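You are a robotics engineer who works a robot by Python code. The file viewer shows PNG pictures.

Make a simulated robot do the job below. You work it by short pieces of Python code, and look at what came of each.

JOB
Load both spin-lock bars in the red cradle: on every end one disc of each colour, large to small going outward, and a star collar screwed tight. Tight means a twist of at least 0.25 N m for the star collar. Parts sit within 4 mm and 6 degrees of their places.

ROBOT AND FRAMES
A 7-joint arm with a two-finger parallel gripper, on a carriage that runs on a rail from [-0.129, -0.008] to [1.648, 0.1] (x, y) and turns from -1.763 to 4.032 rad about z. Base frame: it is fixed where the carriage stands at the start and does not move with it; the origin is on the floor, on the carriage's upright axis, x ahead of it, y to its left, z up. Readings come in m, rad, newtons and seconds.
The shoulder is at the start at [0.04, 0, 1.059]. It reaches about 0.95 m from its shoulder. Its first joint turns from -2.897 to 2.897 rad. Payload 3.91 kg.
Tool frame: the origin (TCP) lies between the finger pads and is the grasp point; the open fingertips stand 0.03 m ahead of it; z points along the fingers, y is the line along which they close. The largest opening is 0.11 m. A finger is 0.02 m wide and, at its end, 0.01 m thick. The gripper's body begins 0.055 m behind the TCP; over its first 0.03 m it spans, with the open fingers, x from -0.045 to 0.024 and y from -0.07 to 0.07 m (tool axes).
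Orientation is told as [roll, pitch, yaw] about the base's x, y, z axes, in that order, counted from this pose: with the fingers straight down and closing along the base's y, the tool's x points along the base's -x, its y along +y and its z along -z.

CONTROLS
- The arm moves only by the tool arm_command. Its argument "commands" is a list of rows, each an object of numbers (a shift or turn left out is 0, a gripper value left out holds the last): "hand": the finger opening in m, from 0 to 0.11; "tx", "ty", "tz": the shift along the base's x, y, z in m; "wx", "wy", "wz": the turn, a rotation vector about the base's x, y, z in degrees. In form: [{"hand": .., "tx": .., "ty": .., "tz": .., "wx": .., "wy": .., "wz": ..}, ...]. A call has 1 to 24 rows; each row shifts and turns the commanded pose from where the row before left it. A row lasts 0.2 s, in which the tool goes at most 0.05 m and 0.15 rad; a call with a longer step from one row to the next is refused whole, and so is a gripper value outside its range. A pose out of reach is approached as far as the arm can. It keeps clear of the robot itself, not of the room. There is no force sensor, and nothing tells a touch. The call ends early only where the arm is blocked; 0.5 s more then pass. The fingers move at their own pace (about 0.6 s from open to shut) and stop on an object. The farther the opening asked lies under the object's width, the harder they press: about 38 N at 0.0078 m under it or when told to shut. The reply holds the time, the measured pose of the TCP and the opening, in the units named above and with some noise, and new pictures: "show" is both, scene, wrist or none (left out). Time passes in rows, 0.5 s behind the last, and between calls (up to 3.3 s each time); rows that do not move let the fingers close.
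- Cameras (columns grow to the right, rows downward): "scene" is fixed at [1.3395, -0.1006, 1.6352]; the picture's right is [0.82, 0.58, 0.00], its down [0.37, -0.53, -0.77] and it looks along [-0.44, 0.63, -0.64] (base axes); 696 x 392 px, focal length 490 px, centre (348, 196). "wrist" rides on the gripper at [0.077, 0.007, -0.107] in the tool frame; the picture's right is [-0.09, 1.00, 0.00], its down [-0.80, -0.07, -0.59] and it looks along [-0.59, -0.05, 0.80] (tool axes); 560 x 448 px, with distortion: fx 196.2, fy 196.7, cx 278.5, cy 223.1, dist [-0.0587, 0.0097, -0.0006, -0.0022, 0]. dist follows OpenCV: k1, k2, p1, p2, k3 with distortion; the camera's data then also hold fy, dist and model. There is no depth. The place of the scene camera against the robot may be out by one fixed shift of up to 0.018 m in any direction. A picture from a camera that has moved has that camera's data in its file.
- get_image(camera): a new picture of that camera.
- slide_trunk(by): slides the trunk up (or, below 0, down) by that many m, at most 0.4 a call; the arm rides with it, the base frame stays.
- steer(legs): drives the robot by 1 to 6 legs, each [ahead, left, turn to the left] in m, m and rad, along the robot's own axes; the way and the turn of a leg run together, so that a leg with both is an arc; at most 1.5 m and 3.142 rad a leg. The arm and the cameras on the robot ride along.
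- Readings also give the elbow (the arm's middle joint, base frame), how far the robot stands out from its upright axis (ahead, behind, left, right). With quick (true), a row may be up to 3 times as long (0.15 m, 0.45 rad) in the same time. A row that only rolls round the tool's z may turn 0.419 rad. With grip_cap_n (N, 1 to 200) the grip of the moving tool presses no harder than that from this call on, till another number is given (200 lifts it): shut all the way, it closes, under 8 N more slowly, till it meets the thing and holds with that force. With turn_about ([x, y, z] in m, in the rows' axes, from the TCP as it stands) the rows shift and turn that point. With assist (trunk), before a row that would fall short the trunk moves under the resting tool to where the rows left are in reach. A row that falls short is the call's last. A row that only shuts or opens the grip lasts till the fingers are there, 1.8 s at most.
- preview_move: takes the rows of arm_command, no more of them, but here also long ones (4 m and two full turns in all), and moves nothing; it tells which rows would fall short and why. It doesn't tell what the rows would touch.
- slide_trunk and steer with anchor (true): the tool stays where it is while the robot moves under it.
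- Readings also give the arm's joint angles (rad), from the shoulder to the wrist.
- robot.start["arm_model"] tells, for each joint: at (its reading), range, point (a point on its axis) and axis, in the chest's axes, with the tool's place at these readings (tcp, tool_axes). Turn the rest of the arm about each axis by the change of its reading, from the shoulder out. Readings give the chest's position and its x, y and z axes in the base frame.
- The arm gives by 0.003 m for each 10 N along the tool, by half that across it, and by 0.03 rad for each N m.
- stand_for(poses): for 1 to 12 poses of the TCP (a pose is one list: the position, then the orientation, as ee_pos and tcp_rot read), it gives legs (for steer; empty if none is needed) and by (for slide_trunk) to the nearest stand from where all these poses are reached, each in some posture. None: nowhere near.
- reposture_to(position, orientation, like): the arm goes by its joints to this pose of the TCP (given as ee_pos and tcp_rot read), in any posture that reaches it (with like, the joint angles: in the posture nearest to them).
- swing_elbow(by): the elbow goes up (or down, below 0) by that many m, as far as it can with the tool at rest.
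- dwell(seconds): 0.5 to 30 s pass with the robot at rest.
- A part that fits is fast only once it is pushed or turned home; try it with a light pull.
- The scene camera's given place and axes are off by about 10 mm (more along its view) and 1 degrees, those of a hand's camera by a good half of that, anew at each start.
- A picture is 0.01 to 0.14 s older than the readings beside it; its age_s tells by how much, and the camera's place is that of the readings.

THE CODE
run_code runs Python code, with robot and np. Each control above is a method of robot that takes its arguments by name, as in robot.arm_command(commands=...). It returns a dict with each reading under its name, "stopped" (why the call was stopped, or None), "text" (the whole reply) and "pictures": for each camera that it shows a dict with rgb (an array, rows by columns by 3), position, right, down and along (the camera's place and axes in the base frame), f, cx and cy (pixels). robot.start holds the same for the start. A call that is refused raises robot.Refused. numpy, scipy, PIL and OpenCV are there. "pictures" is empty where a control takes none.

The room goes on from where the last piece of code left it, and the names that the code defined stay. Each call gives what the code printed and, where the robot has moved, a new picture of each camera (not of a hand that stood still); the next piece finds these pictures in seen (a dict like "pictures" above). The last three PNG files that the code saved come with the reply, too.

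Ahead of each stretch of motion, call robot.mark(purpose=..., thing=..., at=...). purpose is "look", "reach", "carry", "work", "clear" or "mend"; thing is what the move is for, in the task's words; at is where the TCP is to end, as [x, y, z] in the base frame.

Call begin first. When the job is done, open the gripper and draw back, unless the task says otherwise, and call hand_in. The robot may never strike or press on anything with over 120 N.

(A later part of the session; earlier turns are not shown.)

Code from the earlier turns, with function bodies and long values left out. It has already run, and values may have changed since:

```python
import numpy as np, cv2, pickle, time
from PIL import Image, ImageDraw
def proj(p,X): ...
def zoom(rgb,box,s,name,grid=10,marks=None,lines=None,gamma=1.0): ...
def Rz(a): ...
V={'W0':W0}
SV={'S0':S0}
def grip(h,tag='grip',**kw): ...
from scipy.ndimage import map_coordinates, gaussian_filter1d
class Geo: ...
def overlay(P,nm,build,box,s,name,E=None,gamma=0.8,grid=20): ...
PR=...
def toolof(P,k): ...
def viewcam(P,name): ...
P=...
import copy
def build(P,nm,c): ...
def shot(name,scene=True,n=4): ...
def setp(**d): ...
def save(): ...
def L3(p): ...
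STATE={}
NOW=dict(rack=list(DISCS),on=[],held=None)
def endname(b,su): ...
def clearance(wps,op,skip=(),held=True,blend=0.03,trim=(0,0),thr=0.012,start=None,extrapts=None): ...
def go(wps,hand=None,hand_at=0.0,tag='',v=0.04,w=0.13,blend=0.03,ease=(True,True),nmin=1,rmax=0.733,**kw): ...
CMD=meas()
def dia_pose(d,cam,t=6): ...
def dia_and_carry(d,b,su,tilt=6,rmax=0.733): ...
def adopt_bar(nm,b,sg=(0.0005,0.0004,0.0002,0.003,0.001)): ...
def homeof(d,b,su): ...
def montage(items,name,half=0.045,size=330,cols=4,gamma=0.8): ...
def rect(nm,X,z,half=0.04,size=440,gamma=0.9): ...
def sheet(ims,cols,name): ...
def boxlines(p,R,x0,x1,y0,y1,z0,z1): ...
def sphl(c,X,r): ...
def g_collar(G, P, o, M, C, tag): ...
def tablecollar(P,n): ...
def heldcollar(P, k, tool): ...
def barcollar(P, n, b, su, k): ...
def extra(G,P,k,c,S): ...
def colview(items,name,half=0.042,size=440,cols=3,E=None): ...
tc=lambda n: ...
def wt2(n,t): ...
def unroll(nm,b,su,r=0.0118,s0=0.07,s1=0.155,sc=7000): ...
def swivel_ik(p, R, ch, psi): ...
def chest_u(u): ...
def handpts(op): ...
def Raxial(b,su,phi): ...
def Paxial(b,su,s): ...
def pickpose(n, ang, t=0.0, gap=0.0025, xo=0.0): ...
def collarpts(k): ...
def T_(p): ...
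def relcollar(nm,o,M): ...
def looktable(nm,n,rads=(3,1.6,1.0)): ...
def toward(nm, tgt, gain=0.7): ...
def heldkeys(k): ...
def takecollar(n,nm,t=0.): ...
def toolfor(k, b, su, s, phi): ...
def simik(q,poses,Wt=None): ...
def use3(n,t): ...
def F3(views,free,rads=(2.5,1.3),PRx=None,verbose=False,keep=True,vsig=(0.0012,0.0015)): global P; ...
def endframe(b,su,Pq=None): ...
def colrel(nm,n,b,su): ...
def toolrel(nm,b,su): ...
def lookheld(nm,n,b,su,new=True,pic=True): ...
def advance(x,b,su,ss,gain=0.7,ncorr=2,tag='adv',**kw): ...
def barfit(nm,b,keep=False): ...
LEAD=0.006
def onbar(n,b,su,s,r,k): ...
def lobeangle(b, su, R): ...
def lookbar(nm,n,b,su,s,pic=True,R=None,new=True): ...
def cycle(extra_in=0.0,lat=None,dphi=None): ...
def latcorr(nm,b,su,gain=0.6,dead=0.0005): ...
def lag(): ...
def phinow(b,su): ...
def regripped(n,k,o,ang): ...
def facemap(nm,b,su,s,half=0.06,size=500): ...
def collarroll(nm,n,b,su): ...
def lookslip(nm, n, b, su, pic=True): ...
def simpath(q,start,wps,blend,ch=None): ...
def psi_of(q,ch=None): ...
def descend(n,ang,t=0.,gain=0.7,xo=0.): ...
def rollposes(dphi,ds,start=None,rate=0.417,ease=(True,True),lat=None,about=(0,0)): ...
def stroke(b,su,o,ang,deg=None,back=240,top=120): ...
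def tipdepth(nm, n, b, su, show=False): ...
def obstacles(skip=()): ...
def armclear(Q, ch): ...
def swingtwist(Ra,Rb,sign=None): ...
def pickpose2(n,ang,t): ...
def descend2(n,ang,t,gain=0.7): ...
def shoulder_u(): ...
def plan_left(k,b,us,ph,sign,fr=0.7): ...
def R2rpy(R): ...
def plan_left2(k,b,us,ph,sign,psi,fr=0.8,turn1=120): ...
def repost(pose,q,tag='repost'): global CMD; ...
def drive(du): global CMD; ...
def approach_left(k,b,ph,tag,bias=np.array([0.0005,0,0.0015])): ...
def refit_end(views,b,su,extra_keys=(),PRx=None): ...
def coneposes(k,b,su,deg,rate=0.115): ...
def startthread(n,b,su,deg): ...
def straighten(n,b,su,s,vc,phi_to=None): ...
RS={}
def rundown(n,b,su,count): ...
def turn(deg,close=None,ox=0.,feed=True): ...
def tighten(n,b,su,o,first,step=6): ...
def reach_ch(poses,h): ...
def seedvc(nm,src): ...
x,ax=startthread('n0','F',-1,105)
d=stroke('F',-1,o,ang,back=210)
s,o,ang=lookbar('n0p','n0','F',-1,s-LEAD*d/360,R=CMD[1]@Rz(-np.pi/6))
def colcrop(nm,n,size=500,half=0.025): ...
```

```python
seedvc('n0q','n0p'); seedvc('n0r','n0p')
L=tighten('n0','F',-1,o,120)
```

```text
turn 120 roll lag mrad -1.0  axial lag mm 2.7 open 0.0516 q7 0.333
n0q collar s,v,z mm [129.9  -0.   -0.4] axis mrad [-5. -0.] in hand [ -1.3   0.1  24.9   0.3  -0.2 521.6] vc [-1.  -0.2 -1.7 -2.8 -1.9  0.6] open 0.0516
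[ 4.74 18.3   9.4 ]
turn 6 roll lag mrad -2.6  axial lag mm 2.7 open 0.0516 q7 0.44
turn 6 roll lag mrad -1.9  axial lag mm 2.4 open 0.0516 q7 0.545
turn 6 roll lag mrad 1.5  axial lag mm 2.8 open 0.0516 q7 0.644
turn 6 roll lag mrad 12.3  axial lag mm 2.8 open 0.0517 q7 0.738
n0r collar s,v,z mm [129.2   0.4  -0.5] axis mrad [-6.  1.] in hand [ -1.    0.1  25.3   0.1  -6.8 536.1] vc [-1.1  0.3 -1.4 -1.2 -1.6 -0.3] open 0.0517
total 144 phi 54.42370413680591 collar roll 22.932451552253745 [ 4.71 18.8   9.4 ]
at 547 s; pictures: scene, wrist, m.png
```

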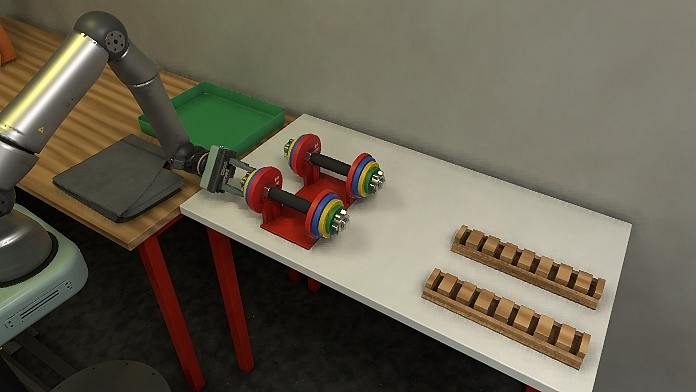

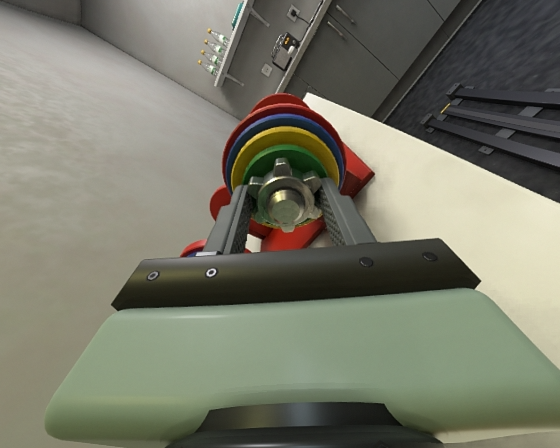

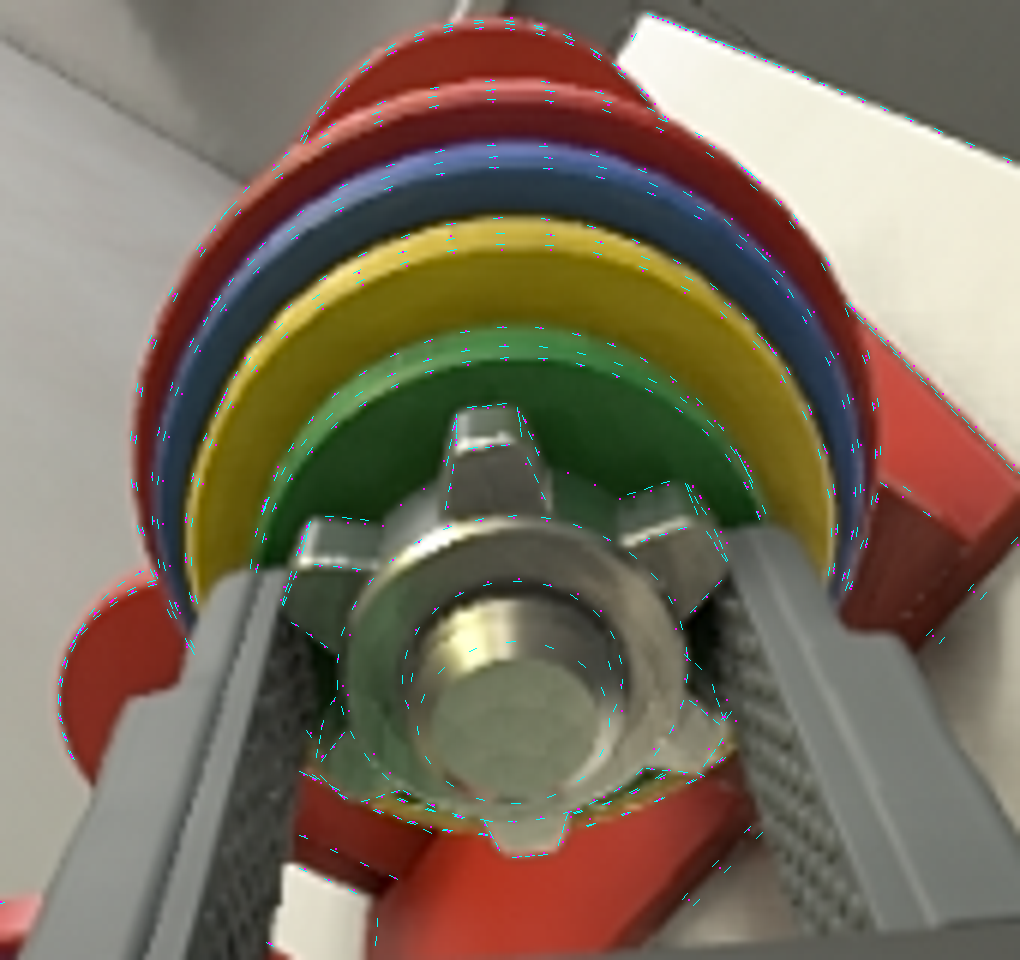

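```python
L=turn(3.5,feed=False)
seedvc('n0s','n0r'); lookheld('n0s','n0','F',-1); print(collarroll('n0s','n0','F',-1))
```

```text
turn 3.5 roll lag mrad 24.2  axial lag mm 3.1 open 0.0516 q7 0.787
n0s collar s,v,z mm [129.1   0.5  -0.5] axis mrad [-6.  2.] in hand [ -1.    0.2  25.3  -0.5  -7.5 538.3] vc [-0.7  0.5 -1.3 -2.8 -1.4 -0.7] open 0.0516
25.533227203750798
at 548 s; pictures: scene, wrist, m.png
```

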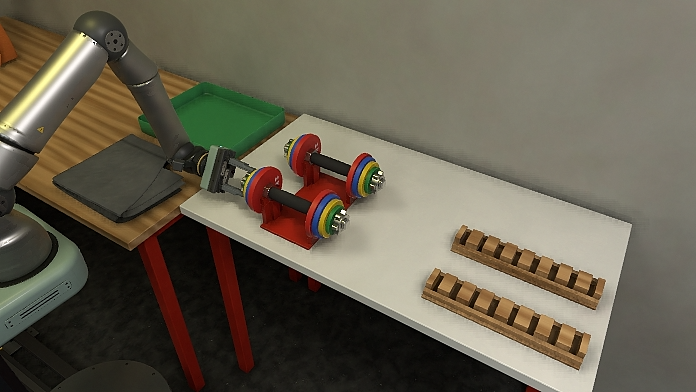

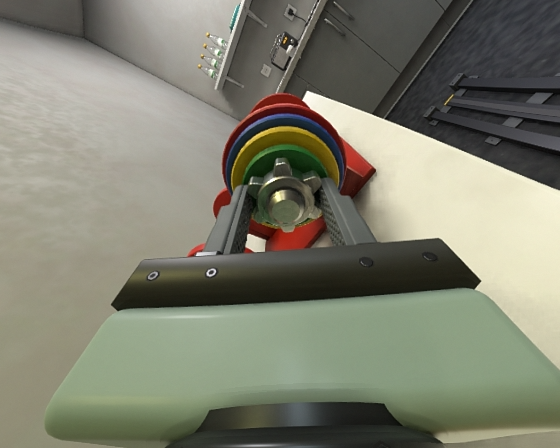

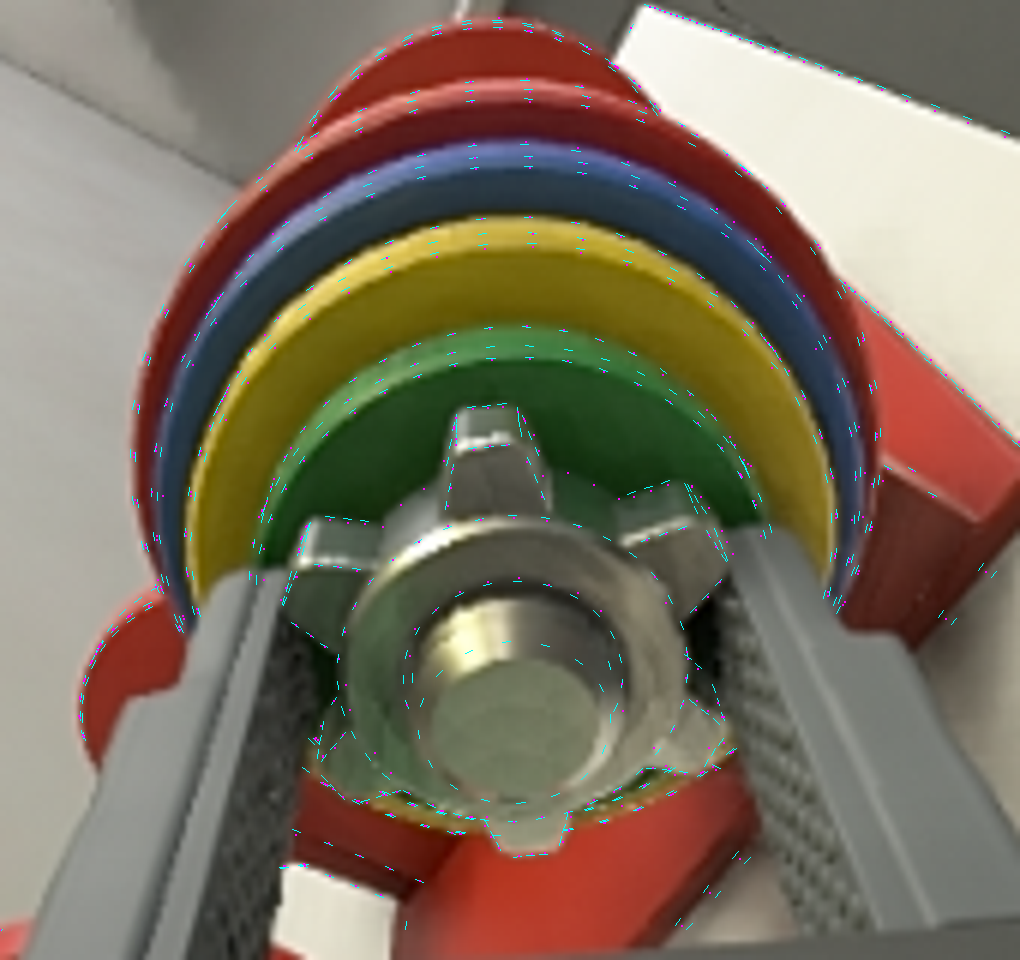

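```python
p0,R=CMD; pend=p0-R[:,2]*0.085+[0,0,0.12]
robot.mark(purpose='clear',thing='star collar on the '+endname('F',-1),at=L3(pend))
grip(0.074); print('lag after letting go',lag()); seedvc('n0v','n0s')
s,o,ang=lookbar('n0v','n0','F',-1,0.1295,R=CMD[1]@Rz(np.radians(24-phinow('F',-1))),pic=False); print('collar roll',collarroll('n0v','n0','F',-1),tipdepth('n0v','n0','F',-1))
W1=[(p0-R[:,2]*0.04,R),(pend,R)]; cl=clearance(W1,0.074,blend=[0.02],thr=0.02,trim=(0.55,0)); print(cl); assert not cl or cl[0][0]>6
go(W1,tag='end',v=[0.018,0.04],blend=[0.02])
shot('end',scene=True,n=8); save()
zoom(SV['end']['rgb'],(225,120,405,260),6,'m.png',grid=0)
zoom(V['end']['rgb'],(120,30,440,270),3.4,'m2.png',grid=0,gamma=0.85)
```

```text
t 548.1 stop None p [0.5987 0.5173 0.9054] err mm [-1.4 -0.5  1.4] rot err mrad [-8.2 -1.5  0.4] open 0.0735 q [-0.044, 0.948, -0.042, 1.993, -1.606, 1.529, 0.803] chest z 1.0592
lag after letting go (np.float64(8.293458403223596), np.float64(1.4655990869944744))
n0v collar s,y,z,p,q [129.8   0.1  -0.2  -1.8  -0.4] in tool mm [-0.3  0.3 23.7] lobe off deg 33.2 tool [153.6  -0.    0.2] [-1. -3.] open 0.0735
collar roll 24.225832099606034 [ 4.66 18.5   9.4 ]
[(9.7, 'finger', 'n0', 0.57), (17.5, 'body', 'lefttable', 1.04), (19.1, 'body', 'table', 0.57)]
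t 550.0 stop None p [0.5147 0.5104 1.0237] err mm [-0.6 -2.1 -0.2] rot err mrad [-4.7  2.1  1.3] open 0.0735 q [-0.143, 0.654, 0.066, 2.072, -1.464, 1.658, 0.599] chest z 1.0595
at 550 s; pictures: scene, wrist, m.png, m2.png
```

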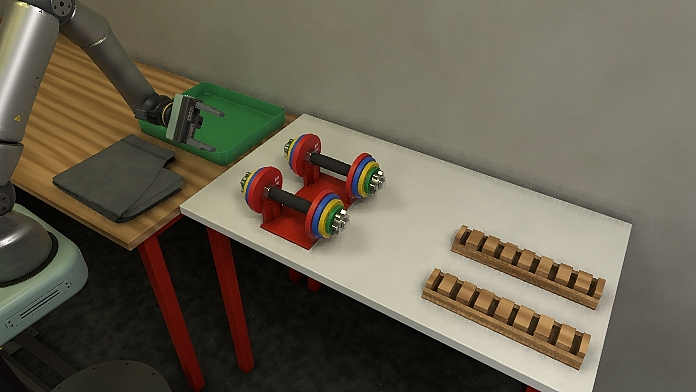

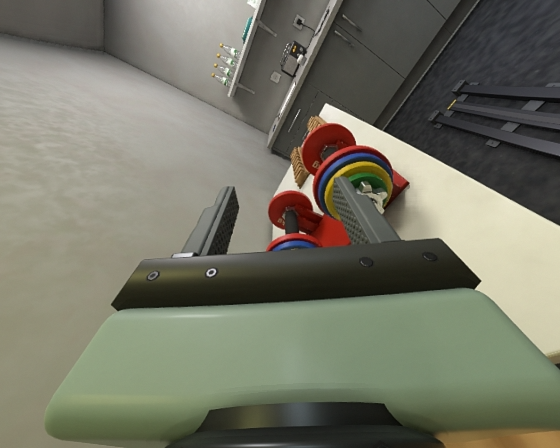

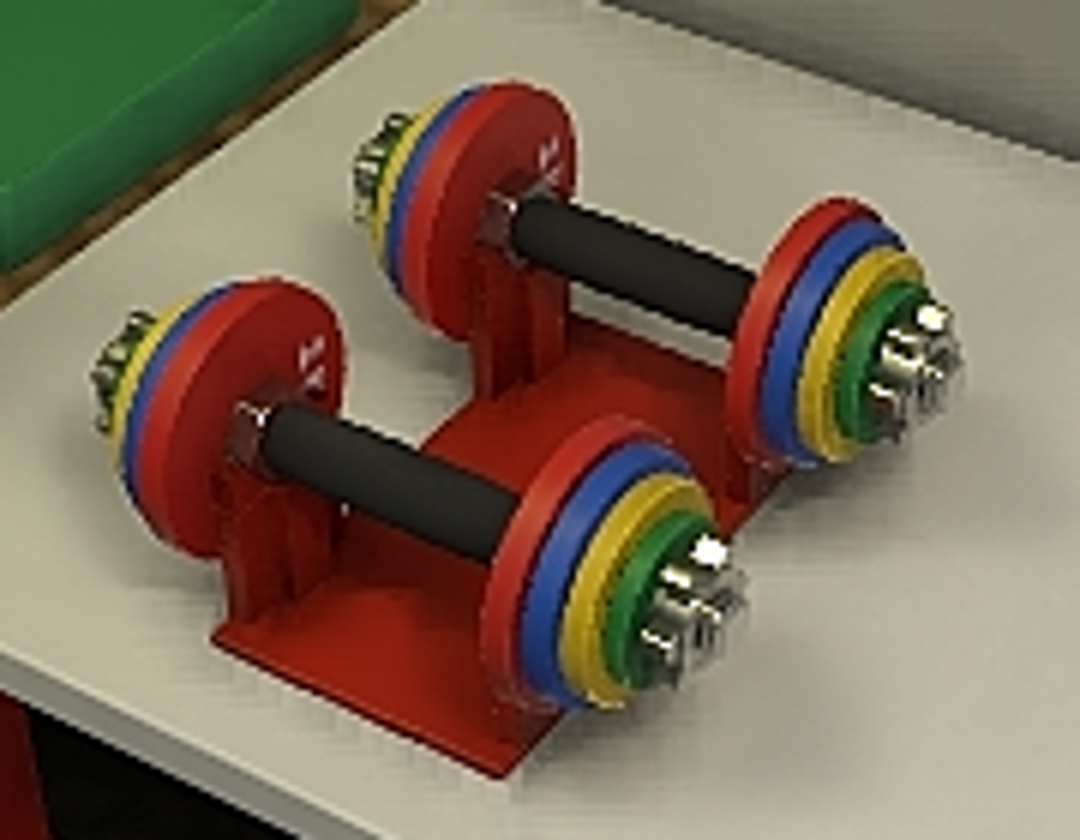

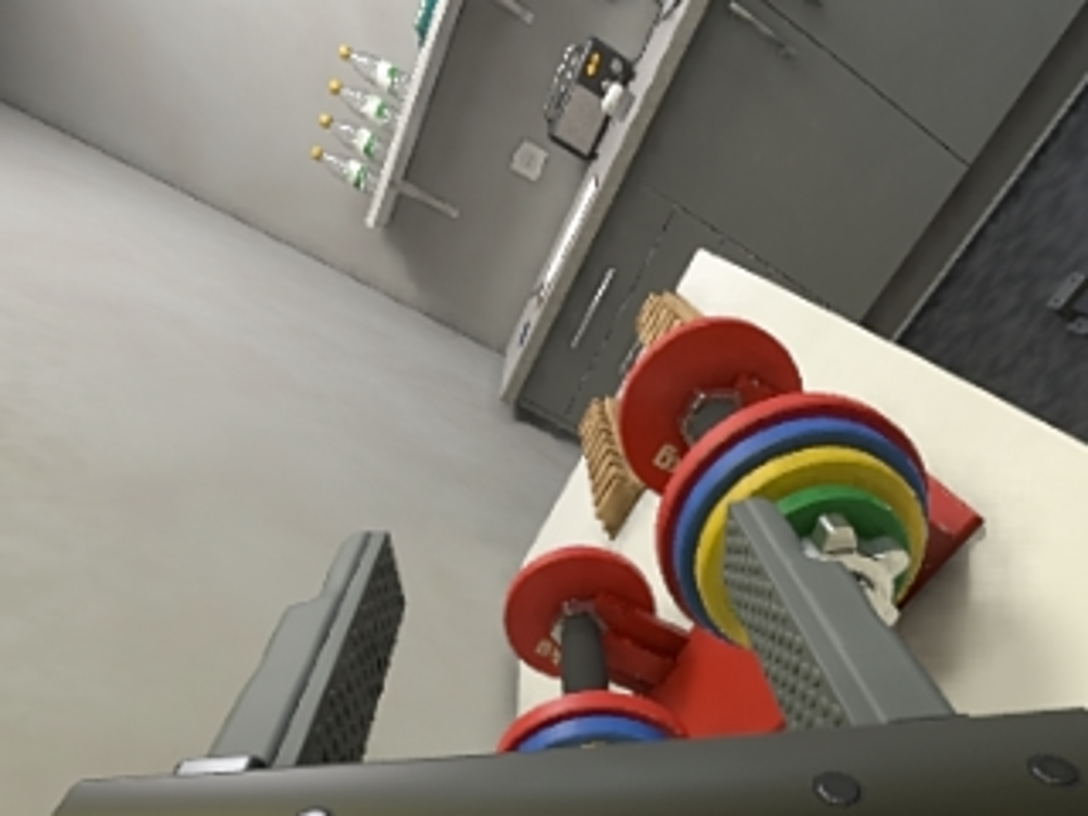

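```python
# spring-back of the first collar when it was let go, against the others
def rollfit(nm,n,b,su,r0,s0=0.1302):
    st=STATE[nm]['col'][n]; key='z'+nm; keys=setp(**{key+'s':(s0,0.0004),key+'y':(0.,0.001),key+'z':(0.,0.001),key+'p':(0.,0.004),key+'q':(0.,0.004),key+'r':(lobeangle(b,su,Raxial(b,su,np.radians(r0))),0.04)})
    STATE[nm]['col'][n]=('bar',b,su,key); F3(['W:'+nm],keys,rads=(2,1.3,1.0,0.8)); out=collarroll(nm,n,b,su); STATE[nm]['col'][n]=st; return round(out,2)
print('n3',[rollfit(a,'n3','F',1,-52) for a in ('n3q','n3r','n3s')])
print('n2',[rollfit(a,'n2','B',1,68) for a in ('n2q','n2r','n2t','n2u','n2v')])
print('n1',[rollfit(a,'n1','B',-1,23.5) for a in ('n1r','n1s','n1v')])
print('n0',[rollfit(a,'n0','F',-1,24) for a in ('n0r','n0s','n0v')])
for n,b,su,r in (('n3','F',1,-52.5),('n2','B',1,68),('n1','B',-1,23),('n0','F',-1,24)):
    onbar(n,b,su,0.130,lobeangle(b,su,Raxial(b,su,np.radians(r))),'fin'+n)
STATE['end']['col']=copy.deepcopy(NOW['col'])
ks=['s'+b+j for b in 'FB' for j in 'uvzap']; PRx=dict(PR)
for k_ in ks: PRx[k_]=(P[k_],0.002 if k_[-1] in 'uvz' else 0.02)
P2,E=F3(['S:end','W:end'],ks,PRx=PRx,keep=False,verbose=True,rads=(2,1.2))
print({d:np.round([P[d+j]*1e3 for j in ('w','wv','wz','wp','wa')],1) for d,b in NOW['on']})
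overlay(P2,'S:end',build,(225,120,405,260),6,'m.png',grid=0)
a=SV['S0']['rgb'].astype(float); e=SV['end']['rgb'].astype(float); e2=e*(a.mean()/e.mean())
sheet([Image.fromarray(np.clip(x_,0,255).astype(np.uint8)) for x_ in (a,e2,np.abs(a-e2)*3,0.5*(a+e2))],2,'m2.png')
```

```text
n3 [np.float64(-51.76), np.float64(-51.48), np.float64(-51.38)]
n2 [np.float64(66.4), np.float64(68.68), np.float64(67.57), np.float64(70.32), np.float64(67.8)]
n1 [np.float64(22.69), np.float64(24.17), np.float64(23.11)]
n0 [np.float64(22.79), np.float64(25.49), np.float64(24.23)]
S:end 1977 med 0.24 
W:end 837 med 0.24 [-0.7 -0.  -1.7 -0.7 -0.6 -0.4]
sFu 0.30±0.19; sFv 0.72±0.21; sFz 0.02±0.23; sFa 0.92±0.81; sFp 1.79±0.92; sBu 0.38±0.18; sBv 0.13±0.24; sBz 0.21±0.23; sBa -2.91±0.97; sBp 1.72±1.02
{'F1': array([81.,  0., -1.,  0.,  0.]), 'K2': array([80.7,  0. , -1. ,  0. ,  0. ]), 'K5': array([-81.4,  -0.1,  -0.9,  -4.1,   2.3]), 'F6': array([-80.8,  -0.1,  -0.9,  -0.7,  -5. ]), 'K0': array([93.7,  0. , -1. ,  0. ,  0. ]), 'F3': array([93.6,  0. , -1. ,  0. ,  0. ]), 'F0': array([106.2,   0. ,  -1. ,   0. ,   0. ]), 'F2': array([116.6,   0. ,  -1. ,   0. ,   0. ]), 'K3': array([106.9,   0. ,  -1. ,   0. ,   0. ]), 'K1': array([117.,   0.,  -1.,   0.,   0.]), 'K4': array([-94.3,   0.1,  -0.8,  -2.3,   7.2]), 'K6': array([-106.2,   -0. ,   -1.1,   -9.9,    5.5]), 'K7': array([-116.9,    0. ,   -0.9,   -5.3,   -1.5]), 'F7': array([-93.6,   0.2,  -0.8,  -1.4,   3.2]), 'F5': array([-105.7,   -0.1,   -1. ,   -2.3,    2. ]), 'F4': array([-116.2,   -0. ,   -0.9,   -4.4,   -1.9])}
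at 550 s; pictures: m.png, m2.png
```

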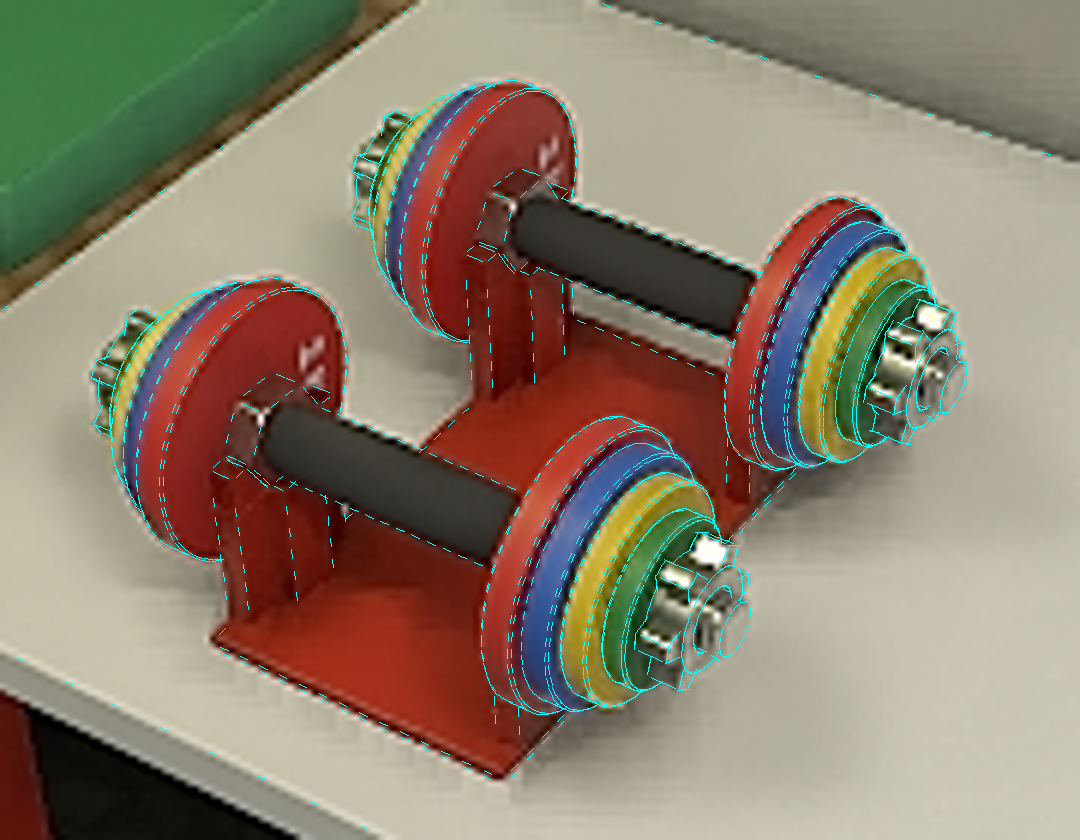

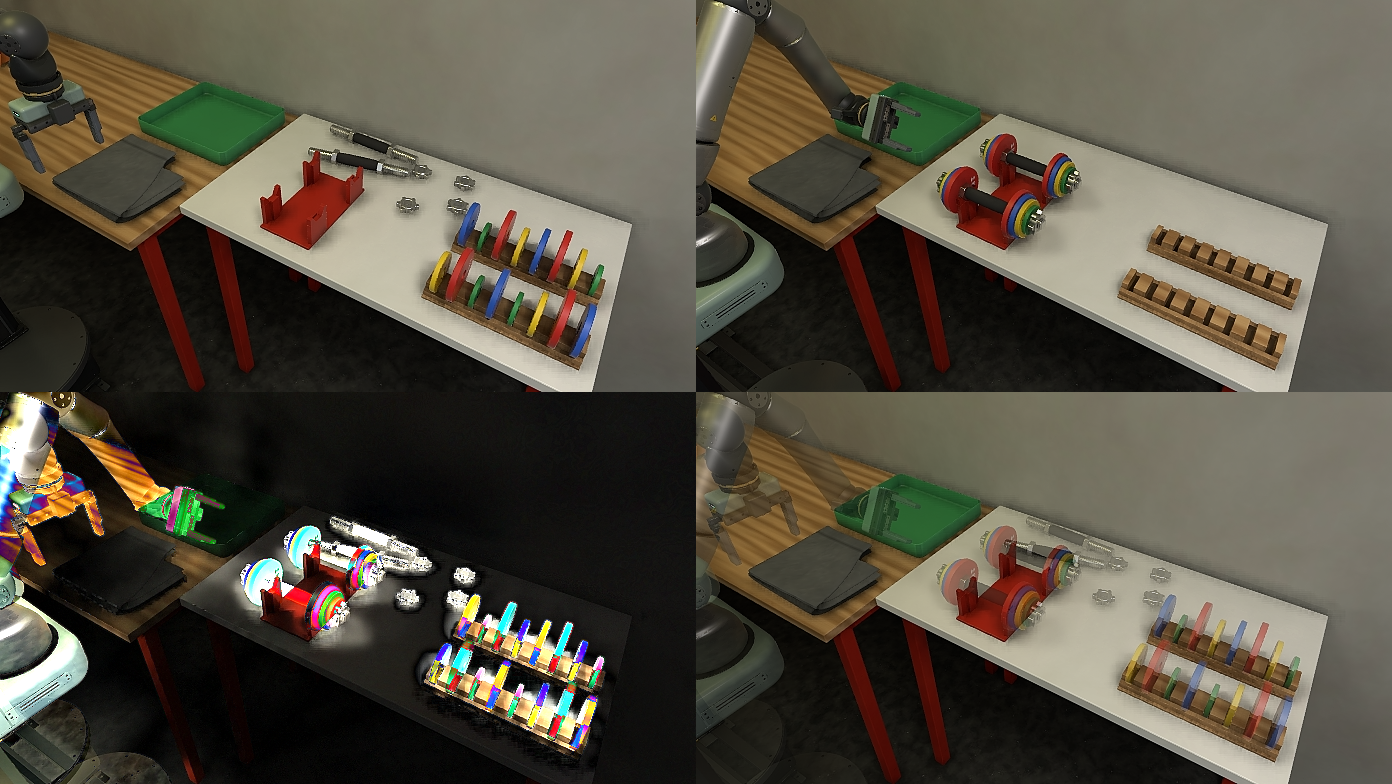

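Request:
hand_in()

```text
Handed in.
```

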